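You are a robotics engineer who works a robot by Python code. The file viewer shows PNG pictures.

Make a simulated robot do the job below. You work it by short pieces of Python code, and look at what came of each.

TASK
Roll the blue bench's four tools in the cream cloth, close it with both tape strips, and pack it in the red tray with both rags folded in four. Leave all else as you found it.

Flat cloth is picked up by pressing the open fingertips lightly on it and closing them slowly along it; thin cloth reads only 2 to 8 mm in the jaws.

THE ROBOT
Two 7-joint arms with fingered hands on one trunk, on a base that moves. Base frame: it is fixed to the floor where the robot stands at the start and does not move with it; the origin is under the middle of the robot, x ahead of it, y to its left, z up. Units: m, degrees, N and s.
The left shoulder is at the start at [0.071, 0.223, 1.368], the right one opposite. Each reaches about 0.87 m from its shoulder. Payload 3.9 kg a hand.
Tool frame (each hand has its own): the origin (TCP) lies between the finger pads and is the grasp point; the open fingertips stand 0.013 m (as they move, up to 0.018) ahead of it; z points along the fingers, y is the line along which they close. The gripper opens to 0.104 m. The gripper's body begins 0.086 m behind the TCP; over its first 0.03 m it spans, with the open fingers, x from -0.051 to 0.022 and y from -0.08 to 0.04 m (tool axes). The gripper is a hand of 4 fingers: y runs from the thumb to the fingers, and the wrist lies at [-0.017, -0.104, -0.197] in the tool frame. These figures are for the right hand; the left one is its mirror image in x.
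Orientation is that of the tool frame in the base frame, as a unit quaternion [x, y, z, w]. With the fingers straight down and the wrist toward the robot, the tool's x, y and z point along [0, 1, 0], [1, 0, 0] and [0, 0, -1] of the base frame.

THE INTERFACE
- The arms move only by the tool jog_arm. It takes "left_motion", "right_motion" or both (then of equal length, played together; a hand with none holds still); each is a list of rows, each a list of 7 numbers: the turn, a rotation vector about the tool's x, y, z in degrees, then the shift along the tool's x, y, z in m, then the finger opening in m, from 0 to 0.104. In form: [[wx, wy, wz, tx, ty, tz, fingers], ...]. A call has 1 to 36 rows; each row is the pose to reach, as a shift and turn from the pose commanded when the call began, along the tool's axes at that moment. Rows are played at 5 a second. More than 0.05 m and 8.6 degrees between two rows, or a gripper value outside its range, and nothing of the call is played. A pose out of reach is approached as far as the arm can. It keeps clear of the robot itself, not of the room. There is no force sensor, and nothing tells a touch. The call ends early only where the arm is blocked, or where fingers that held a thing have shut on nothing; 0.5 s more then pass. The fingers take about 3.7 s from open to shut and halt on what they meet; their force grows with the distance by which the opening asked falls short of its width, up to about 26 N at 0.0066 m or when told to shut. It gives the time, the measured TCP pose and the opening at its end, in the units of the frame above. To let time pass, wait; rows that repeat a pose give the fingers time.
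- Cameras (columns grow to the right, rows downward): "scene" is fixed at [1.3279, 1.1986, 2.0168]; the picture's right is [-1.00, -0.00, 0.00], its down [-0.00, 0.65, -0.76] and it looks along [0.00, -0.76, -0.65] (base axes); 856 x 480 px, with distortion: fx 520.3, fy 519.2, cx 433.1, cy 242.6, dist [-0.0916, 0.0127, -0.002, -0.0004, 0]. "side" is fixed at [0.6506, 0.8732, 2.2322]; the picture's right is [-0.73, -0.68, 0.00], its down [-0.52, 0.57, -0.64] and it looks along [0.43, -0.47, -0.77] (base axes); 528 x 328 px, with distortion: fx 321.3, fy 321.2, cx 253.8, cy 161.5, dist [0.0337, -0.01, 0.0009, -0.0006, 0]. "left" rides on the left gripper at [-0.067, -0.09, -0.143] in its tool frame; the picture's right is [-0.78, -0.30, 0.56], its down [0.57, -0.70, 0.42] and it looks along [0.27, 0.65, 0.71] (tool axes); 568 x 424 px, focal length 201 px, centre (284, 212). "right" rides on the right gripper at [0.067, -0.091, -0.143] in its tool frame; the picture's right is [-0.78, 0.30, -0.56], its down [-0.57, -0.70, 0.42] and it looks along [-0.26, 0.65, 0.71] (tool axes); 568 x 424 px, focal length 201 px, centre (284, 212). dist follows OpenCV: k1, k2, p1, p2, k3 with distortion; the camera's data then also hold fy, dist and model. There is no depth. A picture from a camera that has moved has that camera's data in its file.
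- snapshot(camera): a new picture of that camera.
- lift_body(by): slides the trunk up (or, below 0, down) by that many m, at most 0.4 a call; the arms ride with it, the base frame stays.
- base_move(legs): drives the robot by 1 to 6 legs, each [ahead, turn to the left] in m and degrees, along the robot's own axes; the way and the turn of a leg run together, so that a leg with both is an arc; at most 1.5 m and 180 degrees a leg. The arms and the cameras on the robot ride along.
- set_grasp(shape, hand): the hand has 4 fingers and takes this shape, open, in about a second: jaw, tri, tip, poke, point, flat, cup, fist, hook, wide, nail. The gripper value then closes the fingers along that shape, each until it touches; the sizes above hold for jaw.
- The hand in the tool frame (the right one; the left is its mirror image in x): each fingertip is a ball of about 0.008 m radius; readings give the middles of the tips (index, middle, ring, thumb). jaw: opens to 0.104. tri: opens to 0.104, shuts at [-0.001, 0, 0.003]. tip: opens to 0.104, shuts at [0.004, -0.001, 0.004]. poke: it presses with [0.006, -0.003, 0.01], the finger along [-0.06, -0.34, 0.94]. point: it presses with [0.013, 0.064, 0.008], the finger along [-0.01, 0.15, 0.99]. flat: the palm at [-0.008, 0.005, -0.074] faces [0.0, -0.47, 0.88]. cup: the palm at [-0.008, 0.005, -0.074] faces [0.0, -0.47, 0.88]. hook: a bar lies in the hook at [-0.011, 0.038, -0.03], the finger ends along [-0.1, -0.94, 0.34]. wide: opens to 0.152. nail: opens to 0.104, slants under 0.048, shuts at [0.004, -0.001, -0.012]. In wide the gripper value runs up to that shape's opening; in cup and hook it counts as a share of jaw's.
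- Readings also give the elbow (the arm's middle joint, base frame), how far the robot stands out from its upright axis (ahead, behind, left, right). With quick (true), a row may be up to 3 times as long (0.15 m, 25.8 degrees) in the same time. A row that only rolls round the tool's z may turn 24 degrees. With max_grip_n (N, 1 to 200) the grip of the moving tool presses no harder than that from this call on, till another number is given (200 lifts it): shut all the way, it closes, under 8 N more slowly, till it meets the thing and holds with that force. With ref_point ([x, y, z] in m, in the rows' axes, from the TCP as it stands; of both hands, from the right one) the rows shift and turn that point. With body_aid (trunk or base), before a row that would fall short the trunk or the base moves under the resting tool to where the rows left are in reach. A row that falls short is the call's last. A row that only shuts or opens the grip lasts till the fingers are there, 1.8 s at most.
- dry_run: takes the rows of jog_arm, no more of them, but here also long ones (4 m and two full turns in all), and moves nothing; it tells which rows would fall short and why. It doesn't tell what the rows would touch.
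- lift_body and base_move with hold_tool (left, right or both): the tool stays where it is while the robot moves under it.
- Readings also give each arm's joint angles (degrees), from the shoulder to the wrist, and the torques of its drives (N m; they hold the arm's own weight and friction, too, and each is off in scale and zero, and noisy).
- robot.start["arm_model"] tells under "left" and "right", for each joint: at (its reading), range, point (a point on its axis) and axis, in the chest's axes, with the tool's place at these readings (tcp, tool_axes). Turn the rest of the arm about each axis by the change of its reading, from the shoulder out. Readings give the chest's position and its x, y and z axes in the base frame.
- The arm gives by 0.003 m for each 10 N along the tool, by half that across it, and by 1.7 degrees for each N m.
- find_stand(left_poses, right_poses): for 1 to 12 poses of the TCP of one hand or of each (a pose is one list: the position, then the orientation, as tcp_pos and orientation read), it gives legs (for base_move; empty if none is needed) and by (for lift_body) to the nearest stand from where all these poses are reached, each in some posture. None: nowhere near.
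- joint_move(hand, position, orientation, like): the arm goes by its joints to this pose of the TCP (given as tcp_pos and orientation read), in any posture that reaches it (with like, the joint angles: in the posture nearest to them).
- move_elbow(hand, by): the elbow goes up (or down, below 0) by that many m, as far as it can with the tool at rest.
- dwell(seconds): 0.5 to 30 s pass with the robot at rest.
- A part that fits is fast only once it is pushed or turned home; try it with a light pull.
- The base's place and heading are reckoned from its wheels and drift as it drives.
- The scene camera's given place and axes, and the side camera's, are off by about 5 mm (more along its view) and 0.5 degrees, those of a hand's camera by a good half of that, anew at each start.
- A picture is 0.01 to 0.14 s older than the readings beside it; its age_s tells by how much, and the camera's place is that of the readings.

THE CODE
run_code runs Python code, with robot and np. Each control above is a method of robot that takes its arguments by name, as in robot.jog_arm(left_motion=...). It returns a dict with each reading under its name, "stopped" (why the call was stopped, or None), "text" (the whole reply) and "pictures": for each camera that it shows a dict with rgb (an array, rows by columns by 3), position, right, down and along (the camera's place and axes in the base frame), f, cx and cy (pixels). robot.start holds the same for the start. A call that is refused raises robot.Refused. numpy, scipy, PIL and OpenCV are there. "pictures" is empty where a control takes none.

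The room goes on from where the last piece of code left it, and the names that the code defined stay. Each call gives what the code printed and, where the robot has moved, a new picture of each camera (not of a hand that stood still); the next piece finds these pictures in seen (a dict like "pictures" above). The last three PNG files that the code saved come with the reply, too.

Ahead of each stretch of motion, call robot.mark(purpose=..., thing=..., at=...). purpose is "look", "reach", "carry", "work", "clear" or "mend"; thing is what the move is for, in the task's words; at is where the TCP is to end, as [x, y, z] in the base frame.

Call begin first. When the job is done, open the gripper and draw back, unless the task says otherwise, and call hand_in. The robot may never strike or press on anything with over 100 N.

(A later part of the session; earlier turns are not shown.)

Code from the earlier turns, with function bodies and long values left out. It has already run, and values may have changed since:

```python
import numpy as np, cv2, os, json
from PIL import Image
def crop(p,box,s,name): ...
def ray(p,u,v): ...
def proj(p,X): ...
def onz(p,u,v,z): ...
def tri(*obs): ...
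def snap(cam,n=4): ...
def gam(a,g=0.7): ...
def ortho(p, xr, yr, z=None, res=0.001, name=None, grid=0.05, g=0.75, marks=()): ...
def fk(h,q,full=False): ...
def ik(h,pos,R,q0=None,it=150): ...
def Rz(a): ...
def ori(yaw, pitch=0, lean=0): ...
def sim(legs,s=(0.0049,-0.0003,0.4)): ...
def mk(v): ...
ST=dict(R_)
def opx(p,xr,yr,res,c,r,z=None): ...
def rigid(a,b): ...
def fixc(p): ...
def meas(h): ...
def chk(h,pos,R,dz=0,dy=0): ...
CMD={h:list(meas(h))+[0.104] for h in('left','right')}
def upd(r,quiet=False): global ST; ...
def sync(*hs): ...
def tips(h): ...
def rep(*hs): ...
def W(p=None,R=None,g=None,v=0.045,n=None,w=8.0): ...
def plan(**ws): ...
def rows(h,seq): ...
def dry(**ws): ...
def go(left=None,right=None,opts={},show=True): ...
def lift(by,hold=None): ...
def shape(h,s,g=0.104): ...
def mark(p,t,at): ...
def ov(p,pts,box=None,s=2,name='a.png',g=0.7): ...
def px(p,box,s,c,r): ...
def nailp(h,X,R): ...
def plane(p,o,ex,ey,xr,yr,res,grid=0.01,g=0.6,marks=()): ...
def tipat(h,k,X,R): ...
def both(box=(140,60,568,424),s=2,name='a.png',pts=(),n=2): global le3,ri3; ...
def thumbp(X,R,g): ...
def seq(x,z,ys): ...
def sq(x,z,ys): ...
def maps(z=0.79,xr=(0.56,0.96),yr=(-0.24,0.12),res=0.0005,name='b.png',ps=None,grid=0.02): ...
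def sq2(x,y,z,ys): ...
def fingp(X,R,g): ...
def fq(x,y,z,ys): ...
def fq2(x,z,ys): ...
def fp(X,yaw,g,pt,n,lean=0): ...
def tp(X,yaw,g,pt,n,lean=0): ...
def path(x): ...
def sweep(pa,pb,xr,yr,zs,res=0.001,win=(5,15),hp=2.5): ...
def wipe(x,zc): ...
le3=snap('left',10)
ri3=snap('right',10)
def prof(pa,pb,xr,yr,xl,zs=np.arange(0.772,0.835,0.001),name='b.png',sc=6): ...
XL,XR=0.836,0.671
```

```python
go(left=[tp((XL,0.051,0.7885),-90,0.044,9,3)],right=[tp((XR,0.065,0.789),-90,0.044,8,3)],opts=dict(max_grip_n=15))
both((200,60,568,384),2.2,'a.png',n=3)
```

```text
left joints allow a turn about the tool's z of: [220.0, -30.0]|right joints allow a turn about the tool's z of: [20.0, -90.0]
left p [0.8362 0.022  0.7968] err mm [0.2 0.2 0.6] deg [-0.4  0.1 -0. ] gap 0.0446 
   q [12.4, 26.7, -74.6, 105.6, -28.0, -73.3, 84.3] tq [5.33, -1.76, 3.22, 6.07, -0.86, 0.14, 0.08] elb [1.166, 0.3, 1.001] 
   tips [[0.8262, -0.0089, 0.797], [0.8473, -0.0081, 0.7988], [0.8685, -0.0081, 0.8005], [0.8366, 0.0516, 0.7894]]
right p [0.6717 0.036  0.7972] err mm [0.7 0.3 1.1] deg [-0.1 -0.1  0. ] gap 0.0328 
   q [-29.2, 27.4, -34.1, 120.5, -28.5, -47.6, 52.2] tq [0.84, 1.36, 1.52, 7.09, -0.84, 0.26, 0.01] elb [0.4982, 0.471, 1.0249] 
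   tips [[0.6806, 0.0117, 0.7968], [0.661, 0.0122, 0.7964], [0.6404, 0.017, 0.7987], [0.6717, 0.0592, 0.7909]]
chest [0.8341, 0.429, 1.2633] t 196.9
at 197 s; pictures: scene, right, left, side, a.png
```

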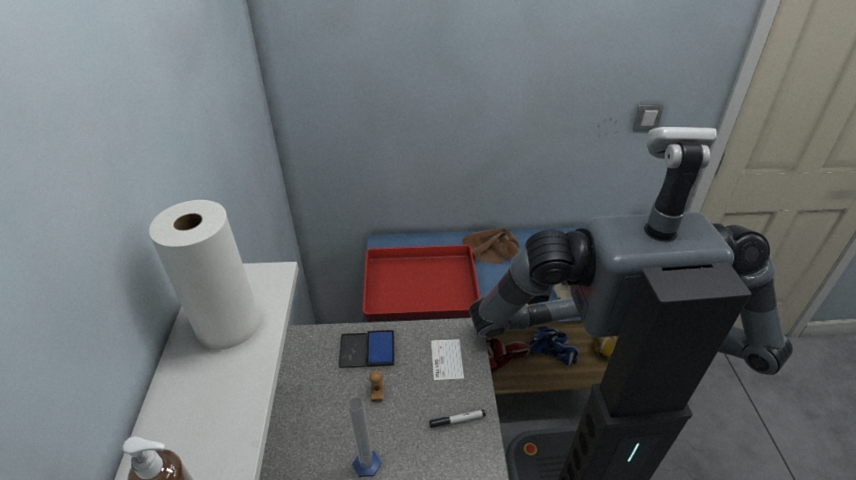

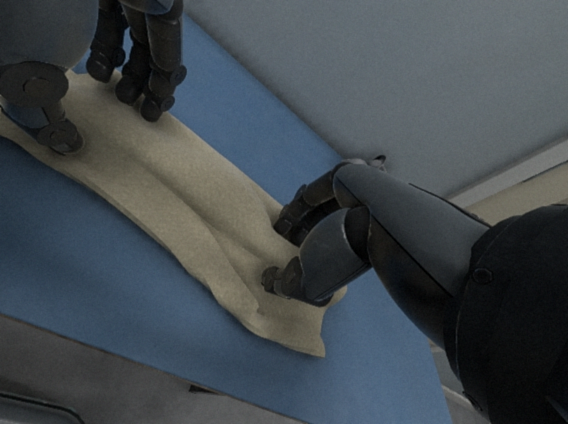

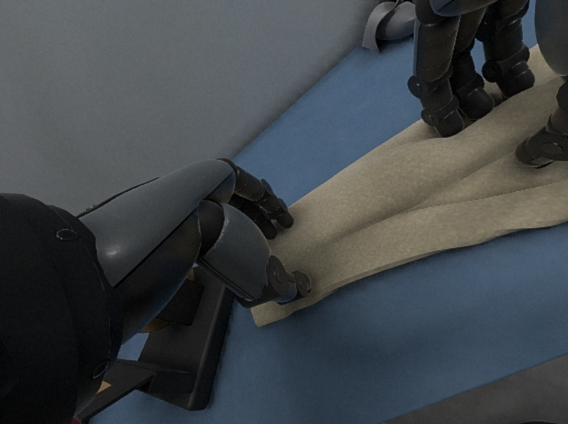

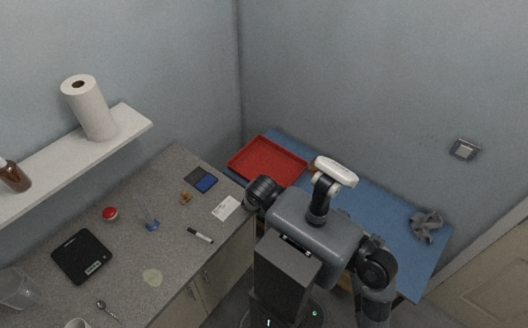

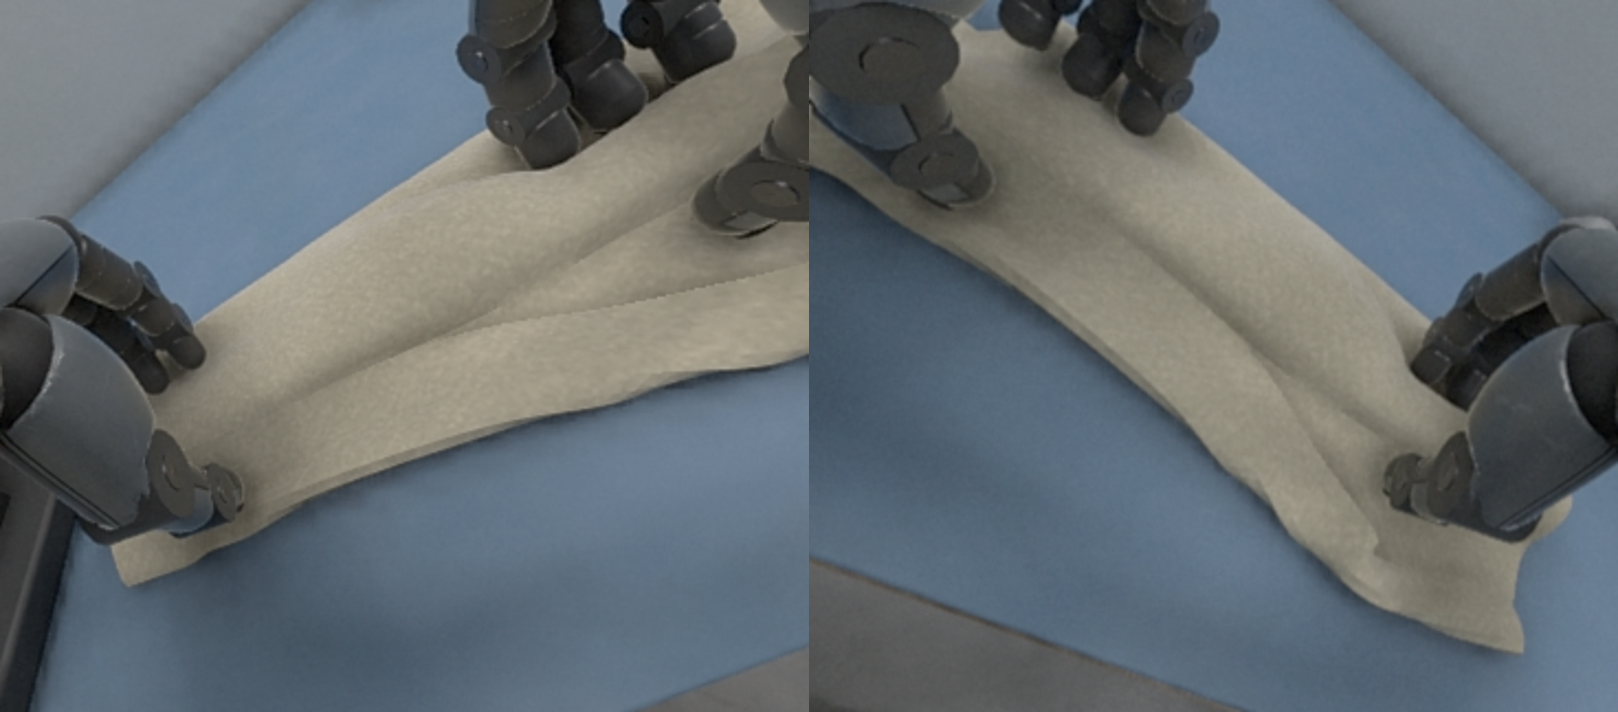

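```python
mark('work','cream cloth roll',(0.75,0.025,0.794))
go(left=[W((XL,0.018,0.7945),ori(-90,10),0.018,n=5),W((XL,0.017,0.7935),ori(-90,12),0.0,n=5)],right=[W((XR,0.033,0.7955),ori(-90,9),0.018,n=5),W((XR,0.031,0.7945),ori(-90,12),0.0,n=5)],opts=dict(max_grip_n=18))
both((200,60,568,384),2.2,'a.png',n=3)
```

```text
left joints allow a turn about the tool's z of: [210.0, -30.0]|right joints allow a turn about the tool's z of: [20.0, -110.0]
left p [0.8351 0.0177 0.8   ] err mm [-0.9  0.7  6.5] deg [-0.5  0.7 -0.3] gap 0.0256 
   q [12.9, 27.4, -75.5, 104.9, -31.1, -71.9, 87.0] tq [3.39, 0.77, 2.52, 2.4, 0.41, -0.24, -0.08] elb [1.169, 0.298, 1.0031] 
   tips [[0.8264, -0.0019, 0.8021], [0.846, -0.0013, 0.8005], [0.8655, 0.0028, 0.8016], [0.8355, 0.0341, 0.7949]]
right p [0.6715 0.0321 0.7979] err mm [0.5 1.1 3.4] deg [-0.1 -0.  -0. ] gap 0.0169 
   q [-30.9, 25.6, -33.2, 118.4, -34.8, -42.2, 55.2] tq [0.07, 1.08, 1.19, 5.99, -0.59, 0.26, 0.04] elb [0.5071, 0.4801, 1.025] 
   tips [[0.6796, 0.0145, 0.7971], [0.6608, 0.0162, 0.7971], [0.6402, 0.0182, 0.7997], [0.6727, 0.0449, 0.7931]]
chest [0.8343, 0.4307, 1.2632] t 199.5
at 201 s; pictures: scene, right, left, side, a.png
```

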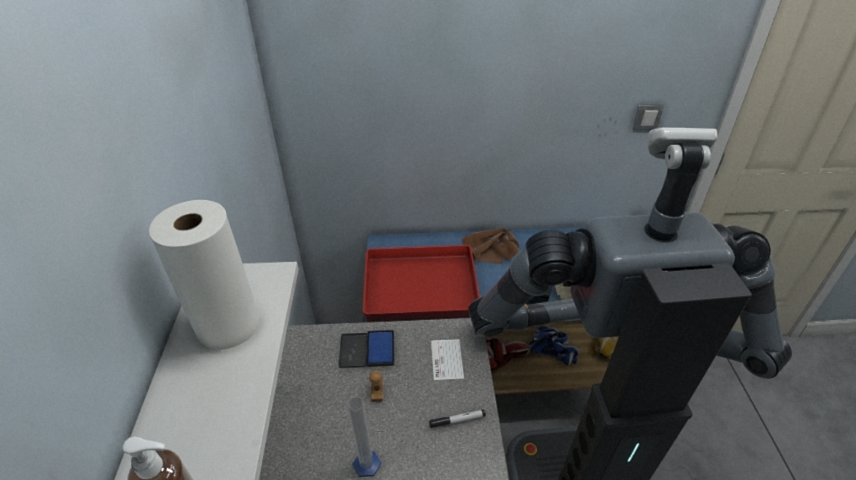

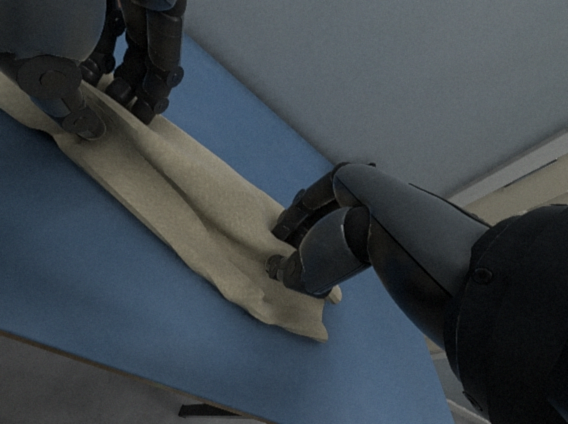

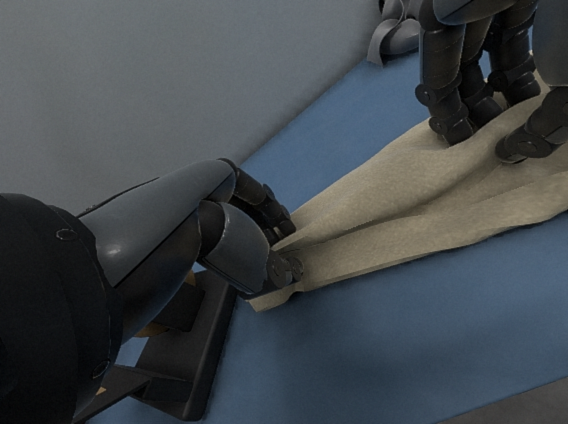

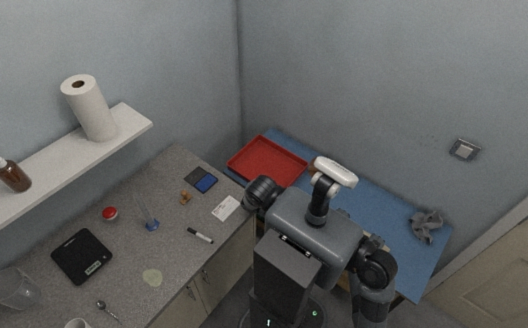

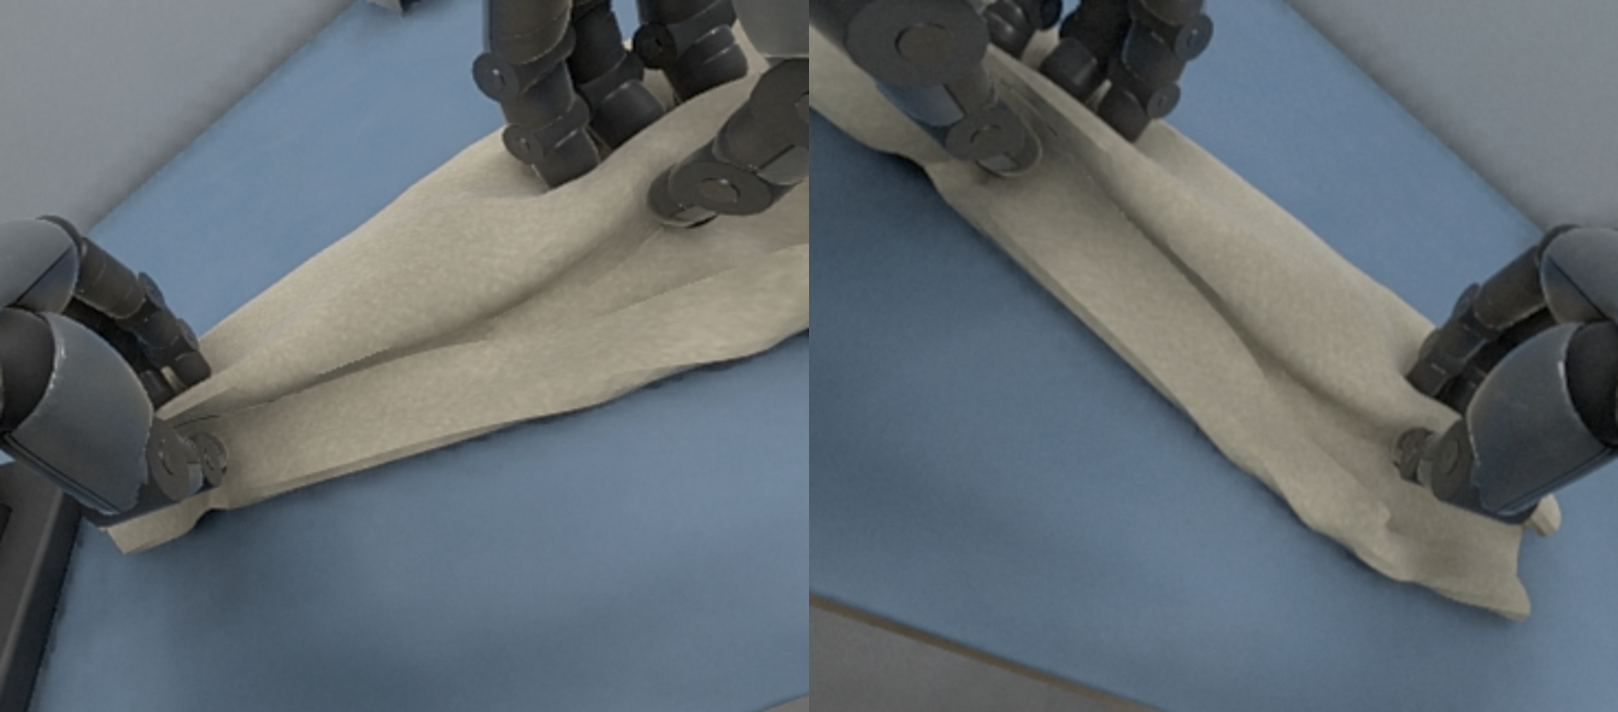

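```python
go(left=[W((XL,0.018,0.801),ori(-90,12),0.0,n=3),W((XL,0.016,0.822),ori(-90,6),0.0,n=4)],right=[W((XR,0.031,0.799),ori(-90,12),0.0,n=3),W((XR,0.026,0.822),ori(-90,6),0.0,n=4)],opts=dict(max_grip_n=22))
both((200,60,568,384),2.2,'a.png',n=3)
```

```text
STOPPED stopped in row 7 (left hand): the held thing left the tool; the commanded pose is now the measured one
left joints allow a turn about the tool's z of: [100.0, -20.0]|right joints allow a turn about the tool's z of: [20.0, -270.0]|stopped in row 7 (left hand): the held thing left the tool; the commanded pose is now the measured one
left p [0.8367 0.0156 0.8213] err mm [ 0.7 -0.4 -0.7] deg [-0.1  0.2 -0.1] gap 0.0065 
   q [14.0, 26.7, -72.0, 110.3, -21.2, -77.4, 79.1] tq [6.88, -2.42, 4.08, 6.91, -1.37, 0.23, 0.05] elb [1.1659, 0.2909, 1.003] 
   tips [[0.8282, 0.0052, 0.8185], [0.8477, 0.0041, 0.8188], [0.8665, 0.0072, 0.8203], [0.8357, 0.0248, 0.8181]]
right p [0.6713 0.0258 0.8225] err mm [ 0.3 -0.2  0.5] deg [-0.1  0.2 -0. ] gap 0.0079 
   q [-26.0, 29.1, -34.1, 125.1, -22.5, -55.1, 48.9] tq [2.53, 1.87, 1.92, 7.99, -1.28, 0.47, 0.0] elb [0.489, 0.4539, 1.0209] 
   tips [[0.6785, 0.0158, 0.8205], [0.6604, 0.016, 0.8217], [0.6413, 0.0183, 0.8235], [0.6711, 0.0292, 0.8234]]
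chest [0.8339, 0.4279, 1.2629] t 205.1
resynced
at 205 s; pictures: scene, right, left, side, a.png
```

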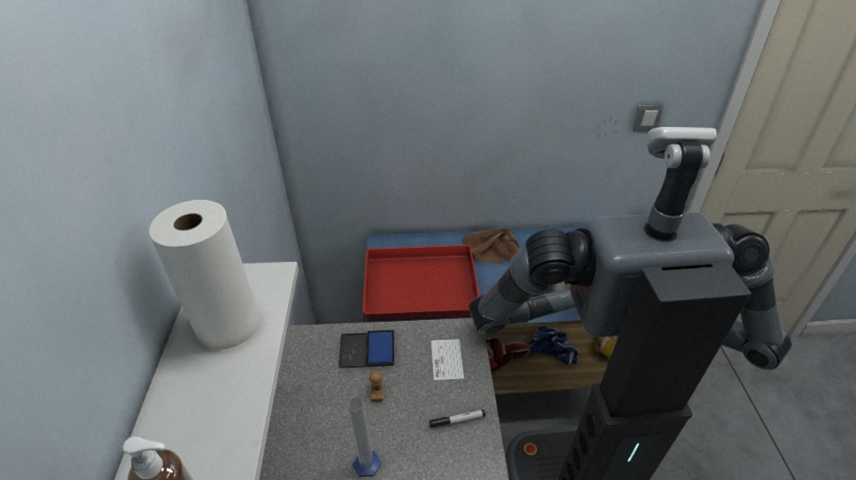

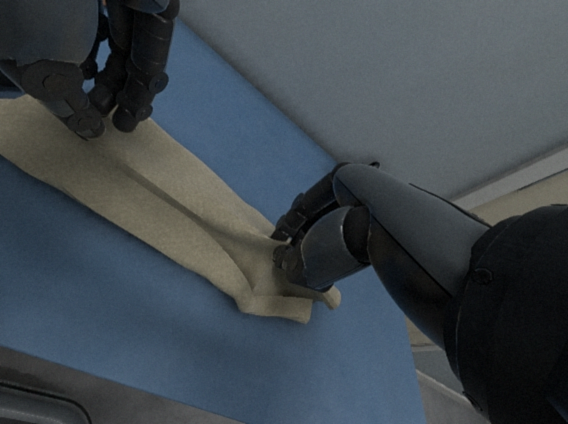

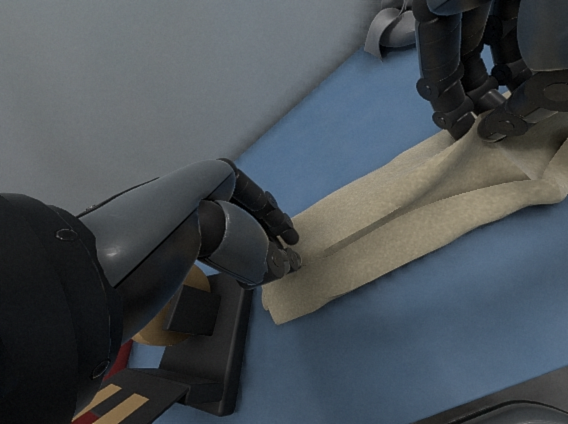

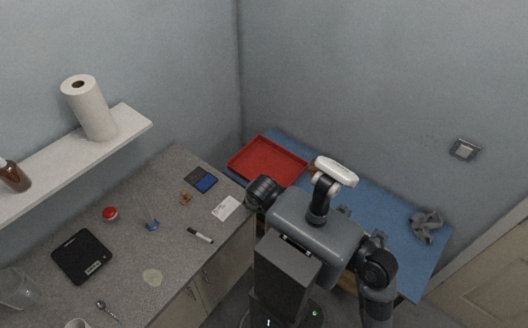

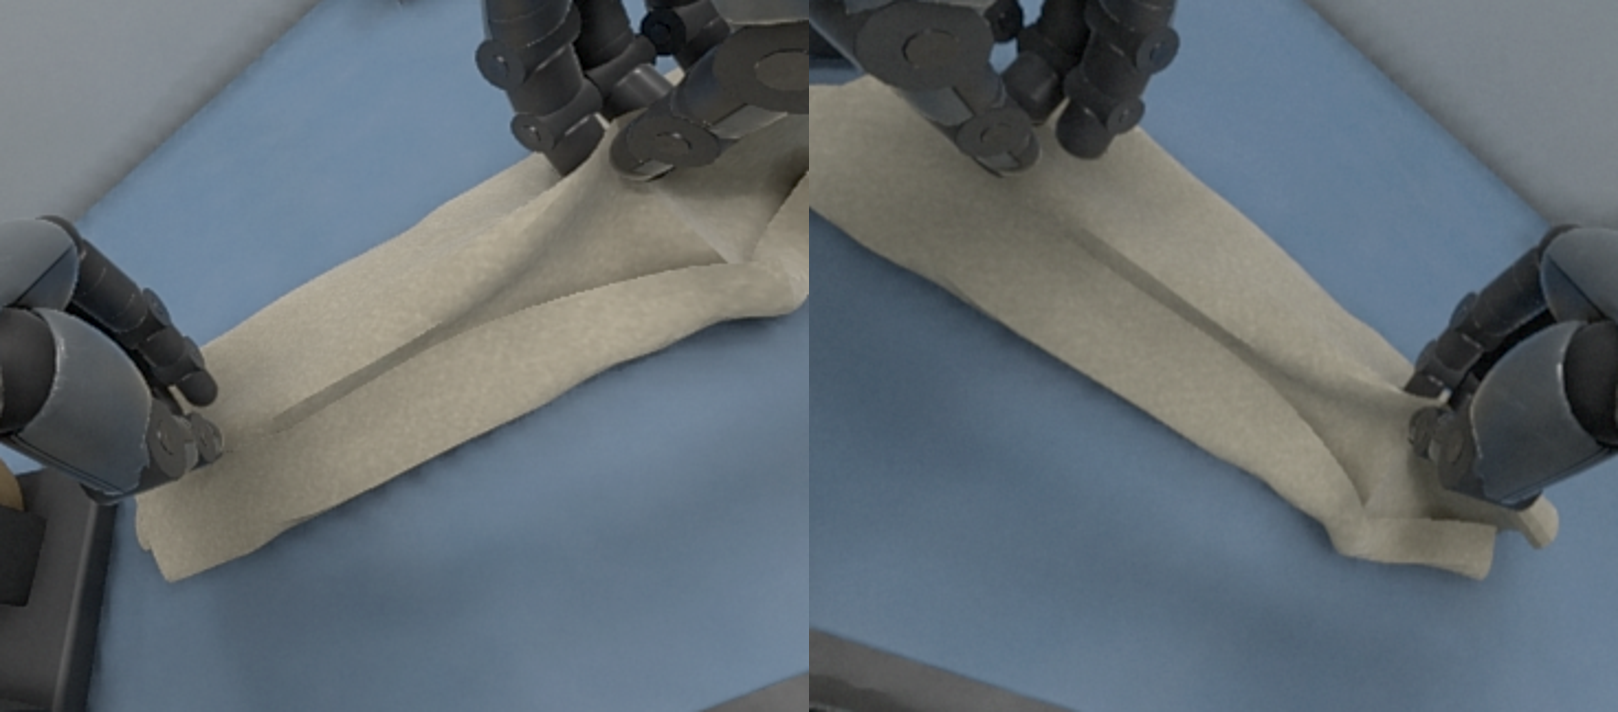

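```python
le3=snap('left',10);ri3=snap('right',10)
prof(le3,ri3,(0.66,0.84),(-0.05,0.10),(0.81,0.78,0.75,0.72,0.69),name='a.png')
maps(0.795,(0.56,0.94),(-0.08,0.12),res=0.0005,name='b.png')
print(CMD['right'][2],CMD['left'][2],ST['right_finger_gap'],ST['left_finger_gap'])
ov(ri3,[],(0,40,360,340),3.5,'c.png',g=0.85)
```

```text
0.0 0.0 0.0079 0.0065
at 205 s; pictures: a.png, b.png, c.png
```

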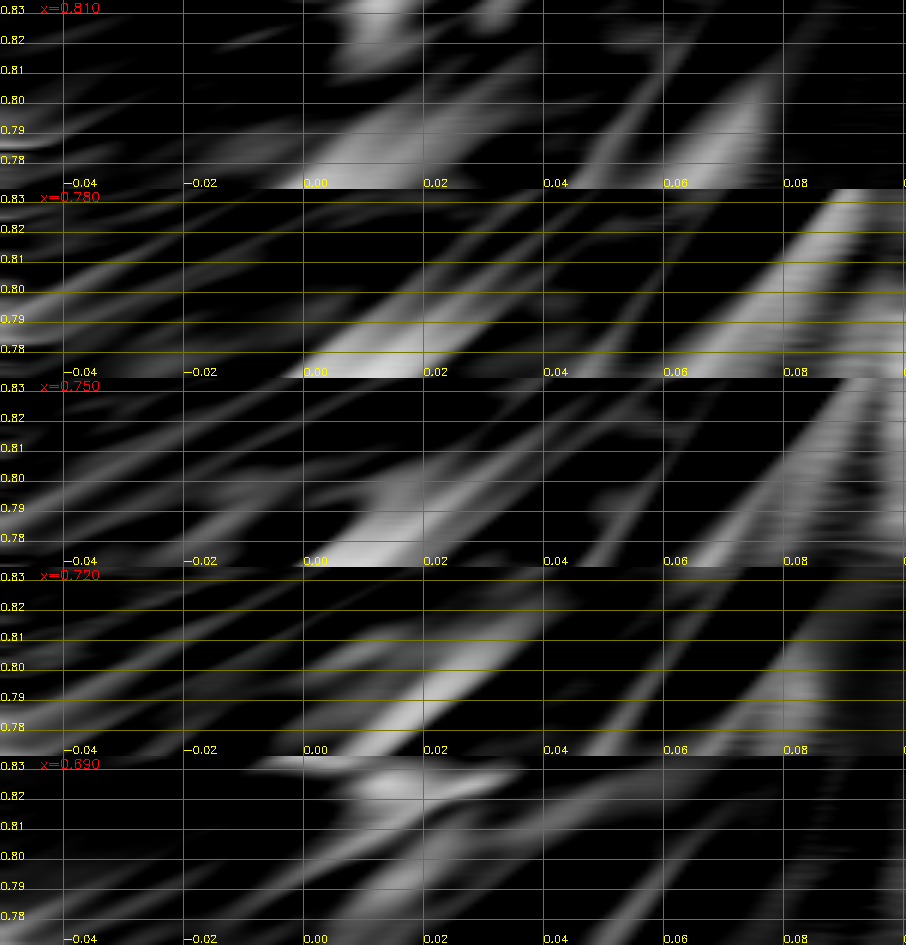

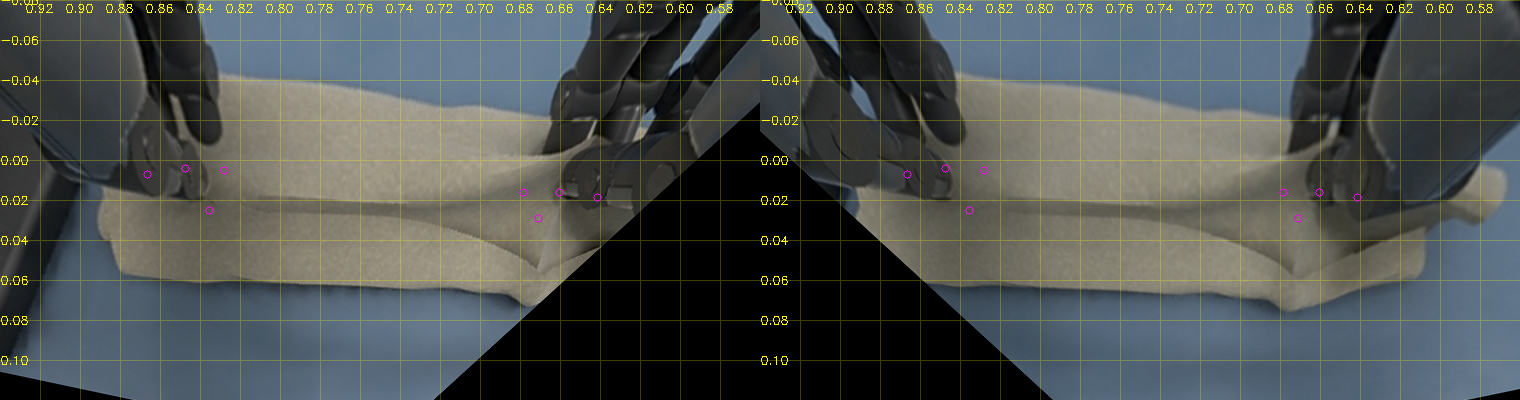

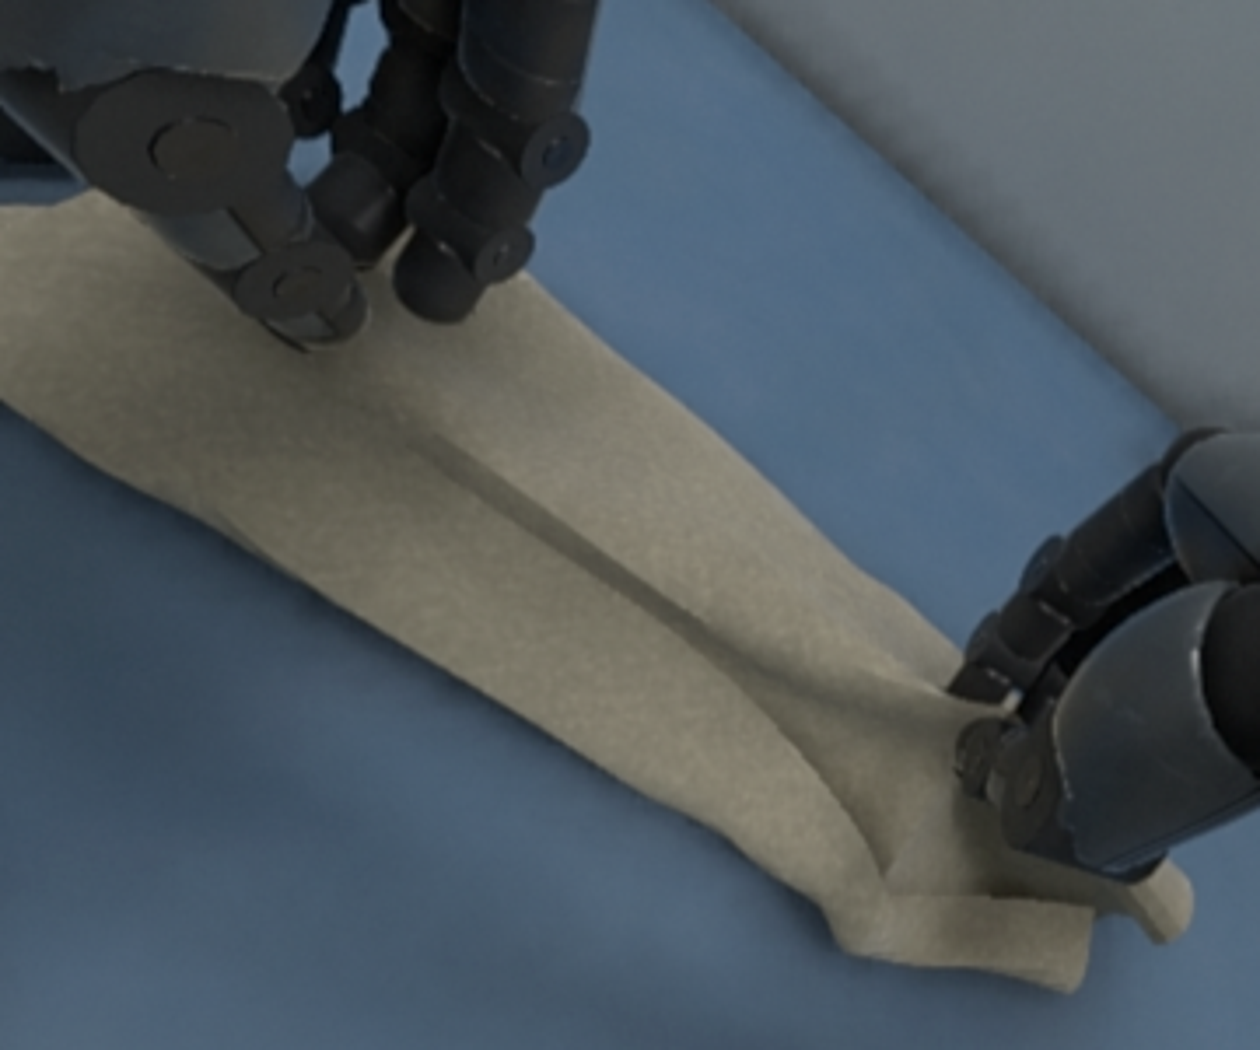

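```python
mark('mend','cream cloth roll',(XL,0.0,0.792))
go(left=[W((XL,-0.002,0.826),ori(-90,3),0.05,n=4),W((XL,-0.010,0.815),ori(-90,1),0.084,n=5),W((XL,-0.010,0.7915),ori(-90,1),0.084,n=4)],opts=dict(max_grip_n=16))
both((200,40,568,364),2.2,'a.png',n=3)
```

```text
left joints allow a turn about the tool's z of: [80.0, -20.0]
left p [ 0.8361 -0.0102  0.7915] err mm [ 0.1 -0.2  0. ] deg [-0.1 -0.  -0.2] gap 0.0828 
   q [16.5, 23.5, -68.8, 102.5, -13.5, -73.9, 75.9] tq [7.44, -2.12, 4.54, 7.17, -1.29, 0.31, 0.05] elb [1.15, 0.2751, 1.0021] 
   tips [[0.8249, -0.06, 0.7885], [0.8469, -0.0607, 0.7892], [0.8697, -0.0603, 0.7908], [0.8365, 0.0401, 0.7876]]
chest [0.8339, 0.4282, 1.2629] t 208.4
at 209 s; pictures: scene, right, left, side, a.png
```

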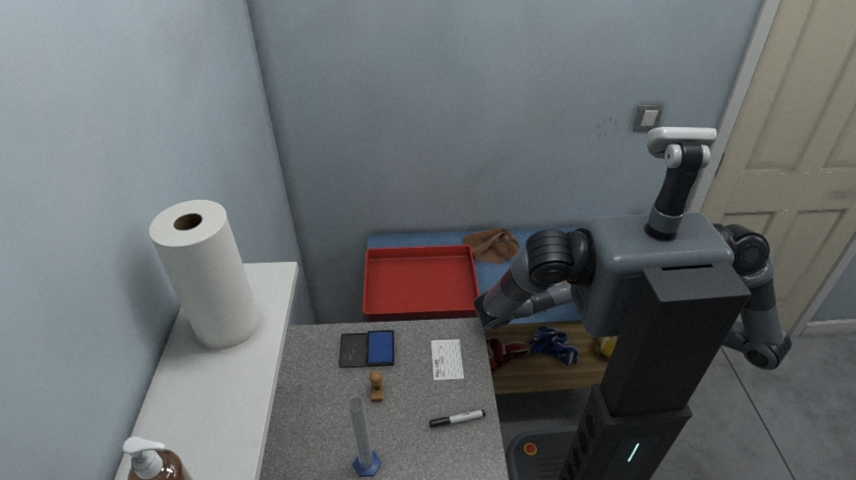

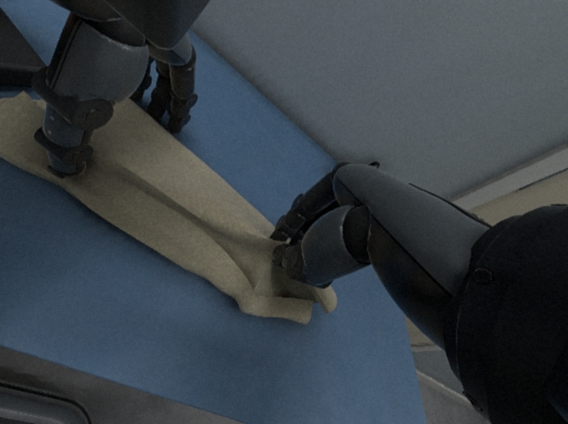

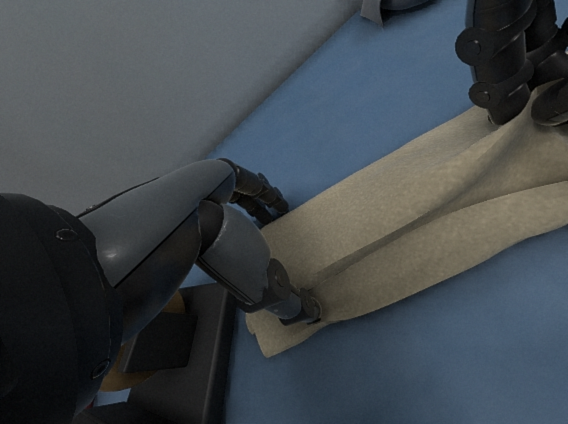

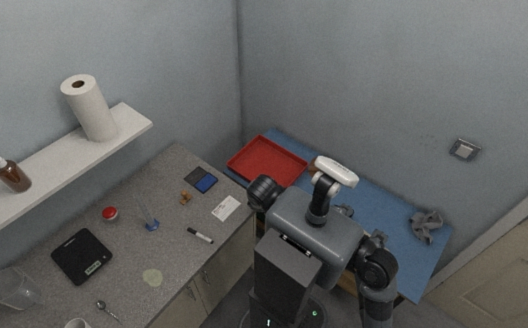

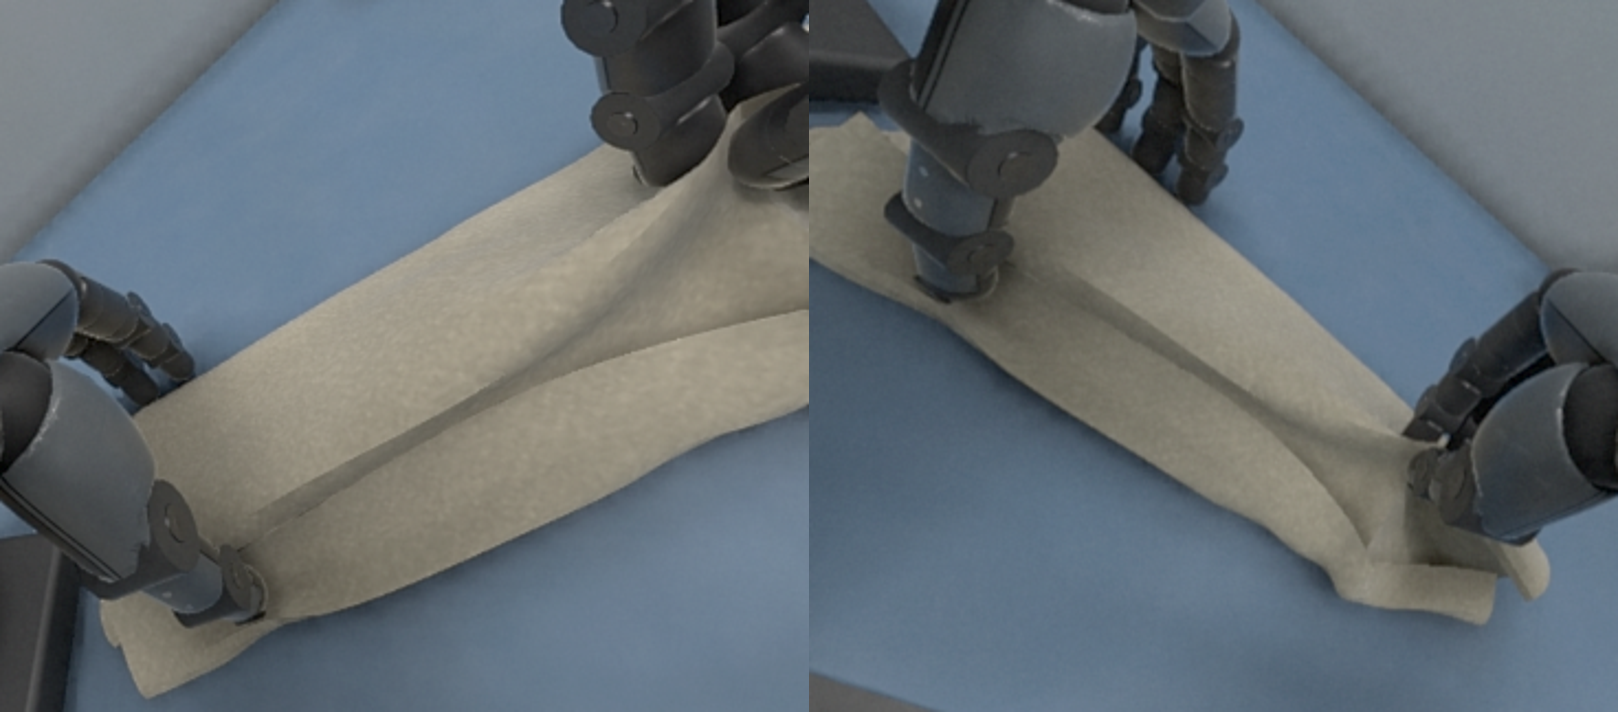

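```python
go(left=[W((XL,0.001,0.7915),None,0.06,n=4),W((XL,0.008,0.7915),None,0.04,n=4),W((XL,0.009,0.7915),None,0.0,n=5)],opts=dict(max_grip_n=16))
both((200,40,568,364),2.2,'a.png',n=3)
```

```text
left joints allow a turn about the tool's z of: [90.0, -20.0]
left p [0.8346 0.0089 0.7985] err mm [-1.4 -0.1  7. ] deg [-0.5  0.2 -0.2] gap 0.0245 
   q [15.0, 24.6, -70.3, 105.8, -15.3, -75.6, 77.0] tq [4.03, 0.04, 2.26, 2.93, 0.43, -0.3, -0.12] elb [1.1559, 0.284, 1.0011] 
   tips [[0.8262, -0.011, 0.7953], [0.845, -0.0098, 0.7966], [0.8653, -0.0066, 0.7974], [0.8341, 0.0214, 0.7979]]
chest [0.8341, 0.4299, 1.263] t 212.3
at 213 s; pictures: scene, left, side, a.png
```

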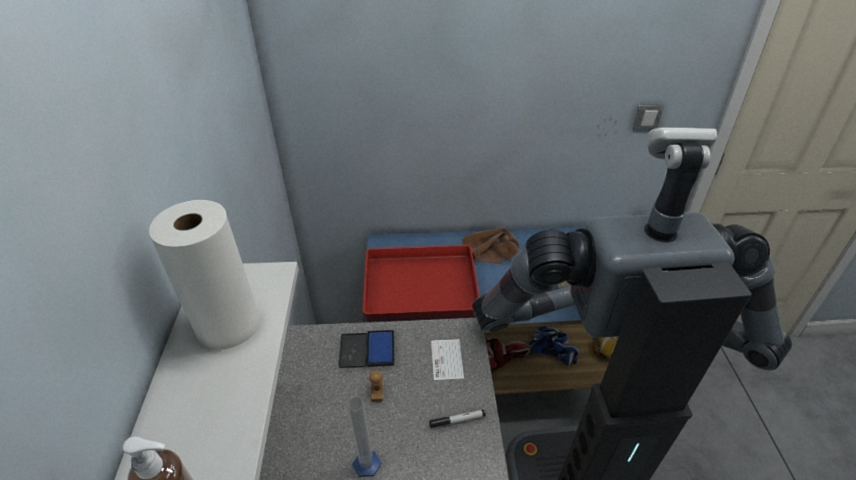

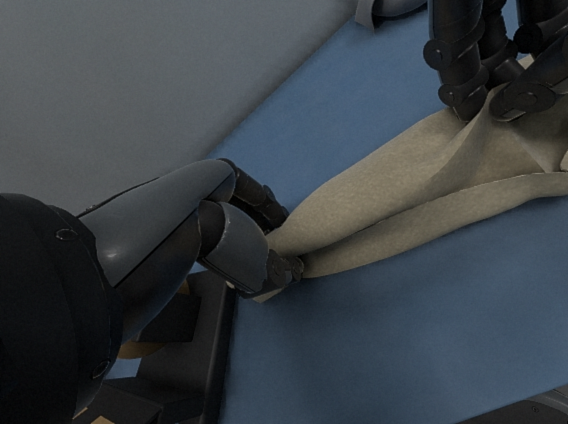

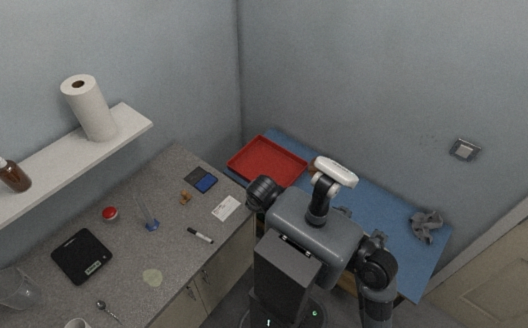

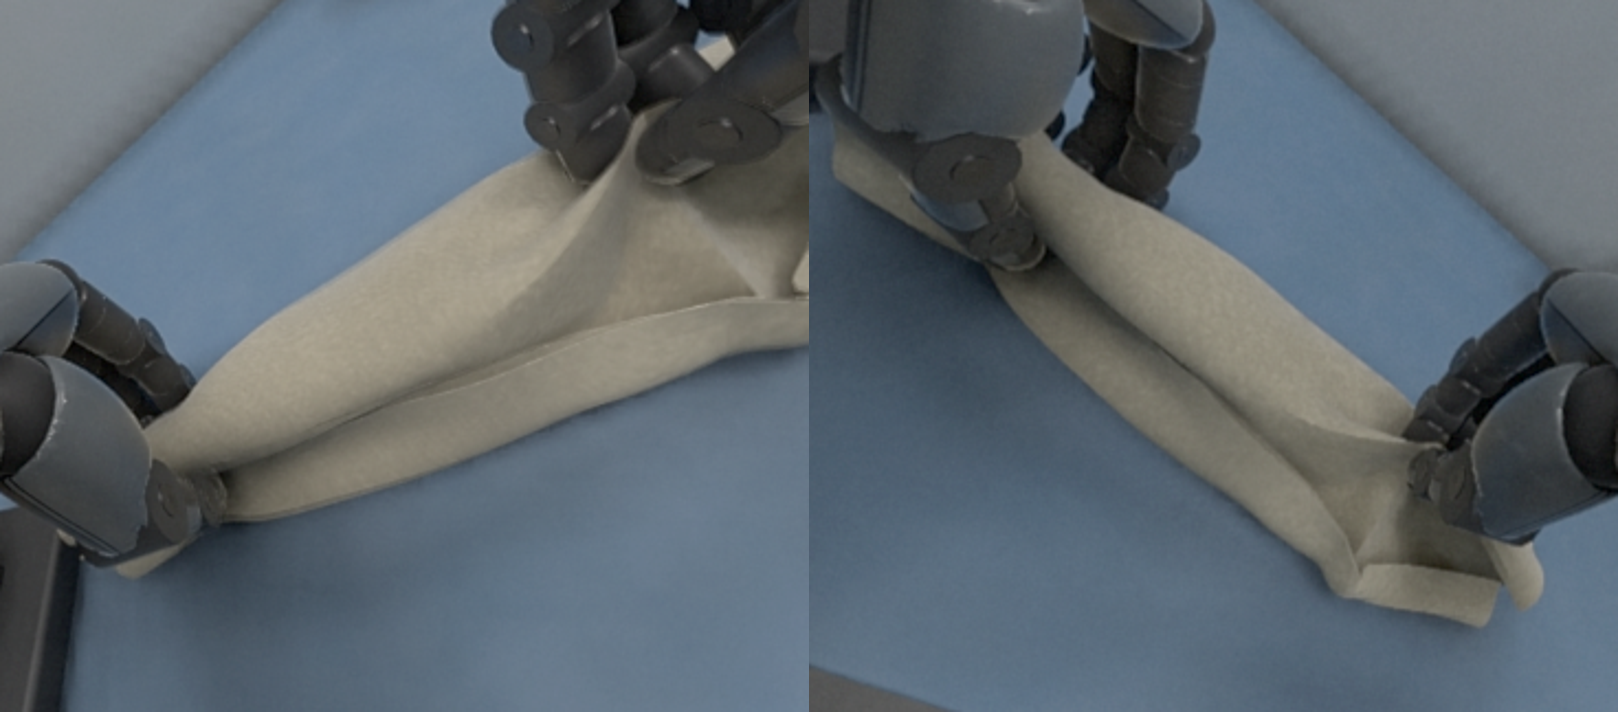

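```python
go(left=[W((XL,0.008,0.7985),None,0.0,n=2),W((XL,0.008,0.802),None,0.0,n=3),W((XL,0.008,0.8035),None,0.0,n=4)],opts=dict(max_grip_n=22))
both((200,40,568,364),2.2,'a.png',n=3)
```

```text
left joints allow a turn about the tool's z of: [90.0, -20.0]
left p [0.8358 0.0082 0.8039] err mm [-0.2  0.2  0.4] deg [-0.1 -0.  -0.1] gap 0.0133 
   q [15.1, 24.8, -69.8, 106.9, -14.7, -76.7, 76.2] tq [7.18, -2.32, 4.45, 6.95, -1.23, 0.13, 0.02] elb [1.1559, 0.284, 1.0011] 
   tips [[0.8276, -0.0057, 0.8005], [0.847, -0.0051, 0.801], [0.8656, -0.0015, 0.8036], [0.8363, 0.0179, 0.8021]]
chest [0.8341, 0.4284, 1.2627] t 218.3
at 219 s; pictures: scene, left, side, a.png
```

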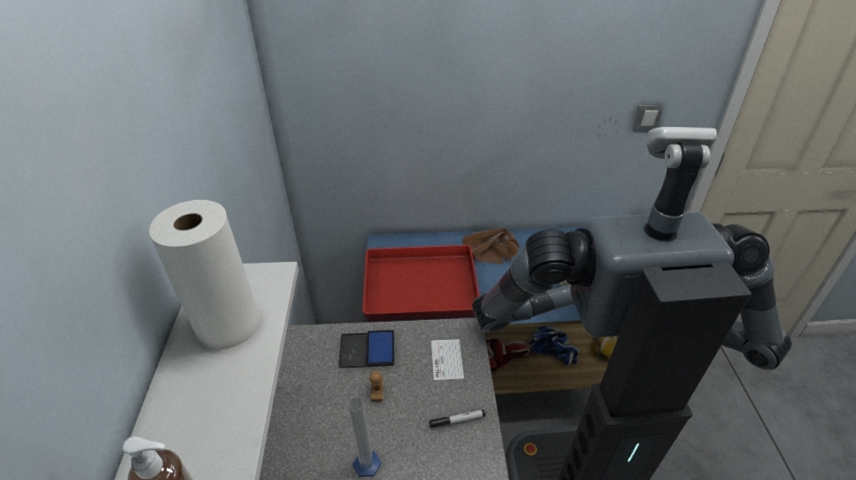

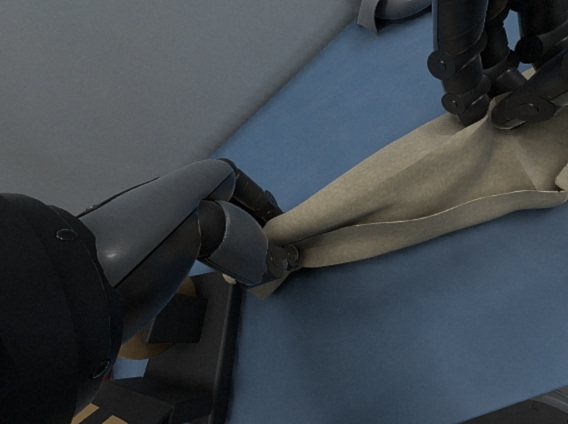

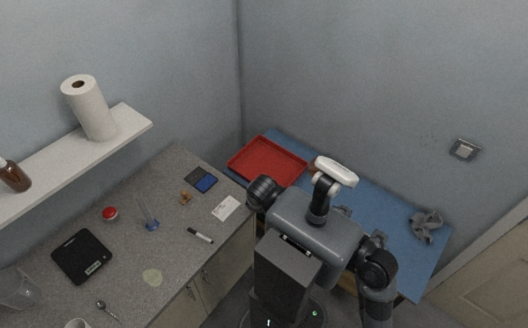

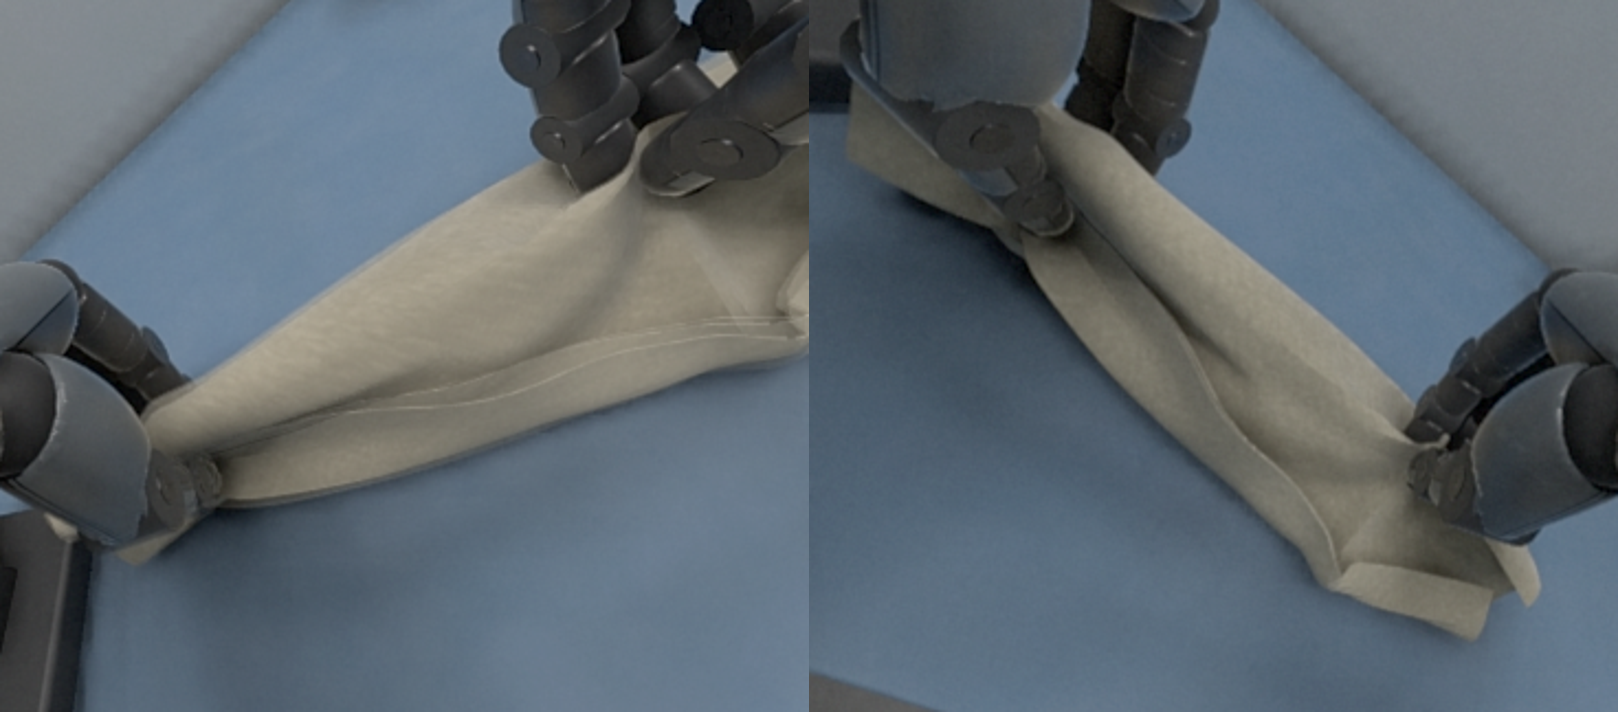

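```python
rep();print(CMD['left'][0],CMD['left'][2],CMD['right'][0],CMD['right'][2])
both((200,40,568,364),2.2,'a.png',n=2)
```

```text
left p [0.8358 0.0082 0.8039] err mm [-0.2  0.2  0.4] deg [-0.1 -0.  -0.1] gap 0.0133 
   q [15.1, 24.8, -69.8, 106.9, -14.7, -76.7, 76.2] tq [7.18, -2.32, 4.45, 6.95, -1.23, 0.13, 0.02] elb [1.1559, 0.284, 1.0011] 
   tips [[0.8276, -0.0057, 0.8005], [0.847, -0.0051, 0.801], [0.8656, -0.0015, 0.8036], [0.8363, 0.0179, 0.8021]]
right p [0.6712 0.026  0.8225] err mm [-0.1  0.2  0. ] deg [-0.1 -0.   0. ] gap 0.0029 
   q [-26.0, 29.0, -34.1, 125.0, -22.6, -55.1, 48.9] tq [2.43, 1.44, 2.02, 8.32, -1.19, 0.53, 0.0] elb [0.489, 0.454, 1.0211] 
   tips [[0.6793, 0.0151, 0.8194], [0.6597, 0.016, 0.8209], [0.6413, 0.0222, 0.8228], [0.6713, 0.0278, 0.8218]]
chest [0.8341, 0.4284, 1.2627] t 218.3
[0.836  0.008  0.8035] 0.0 [0.6713 0.0258 0.8225] 0.0
at 219 s; pictures: a.png
```

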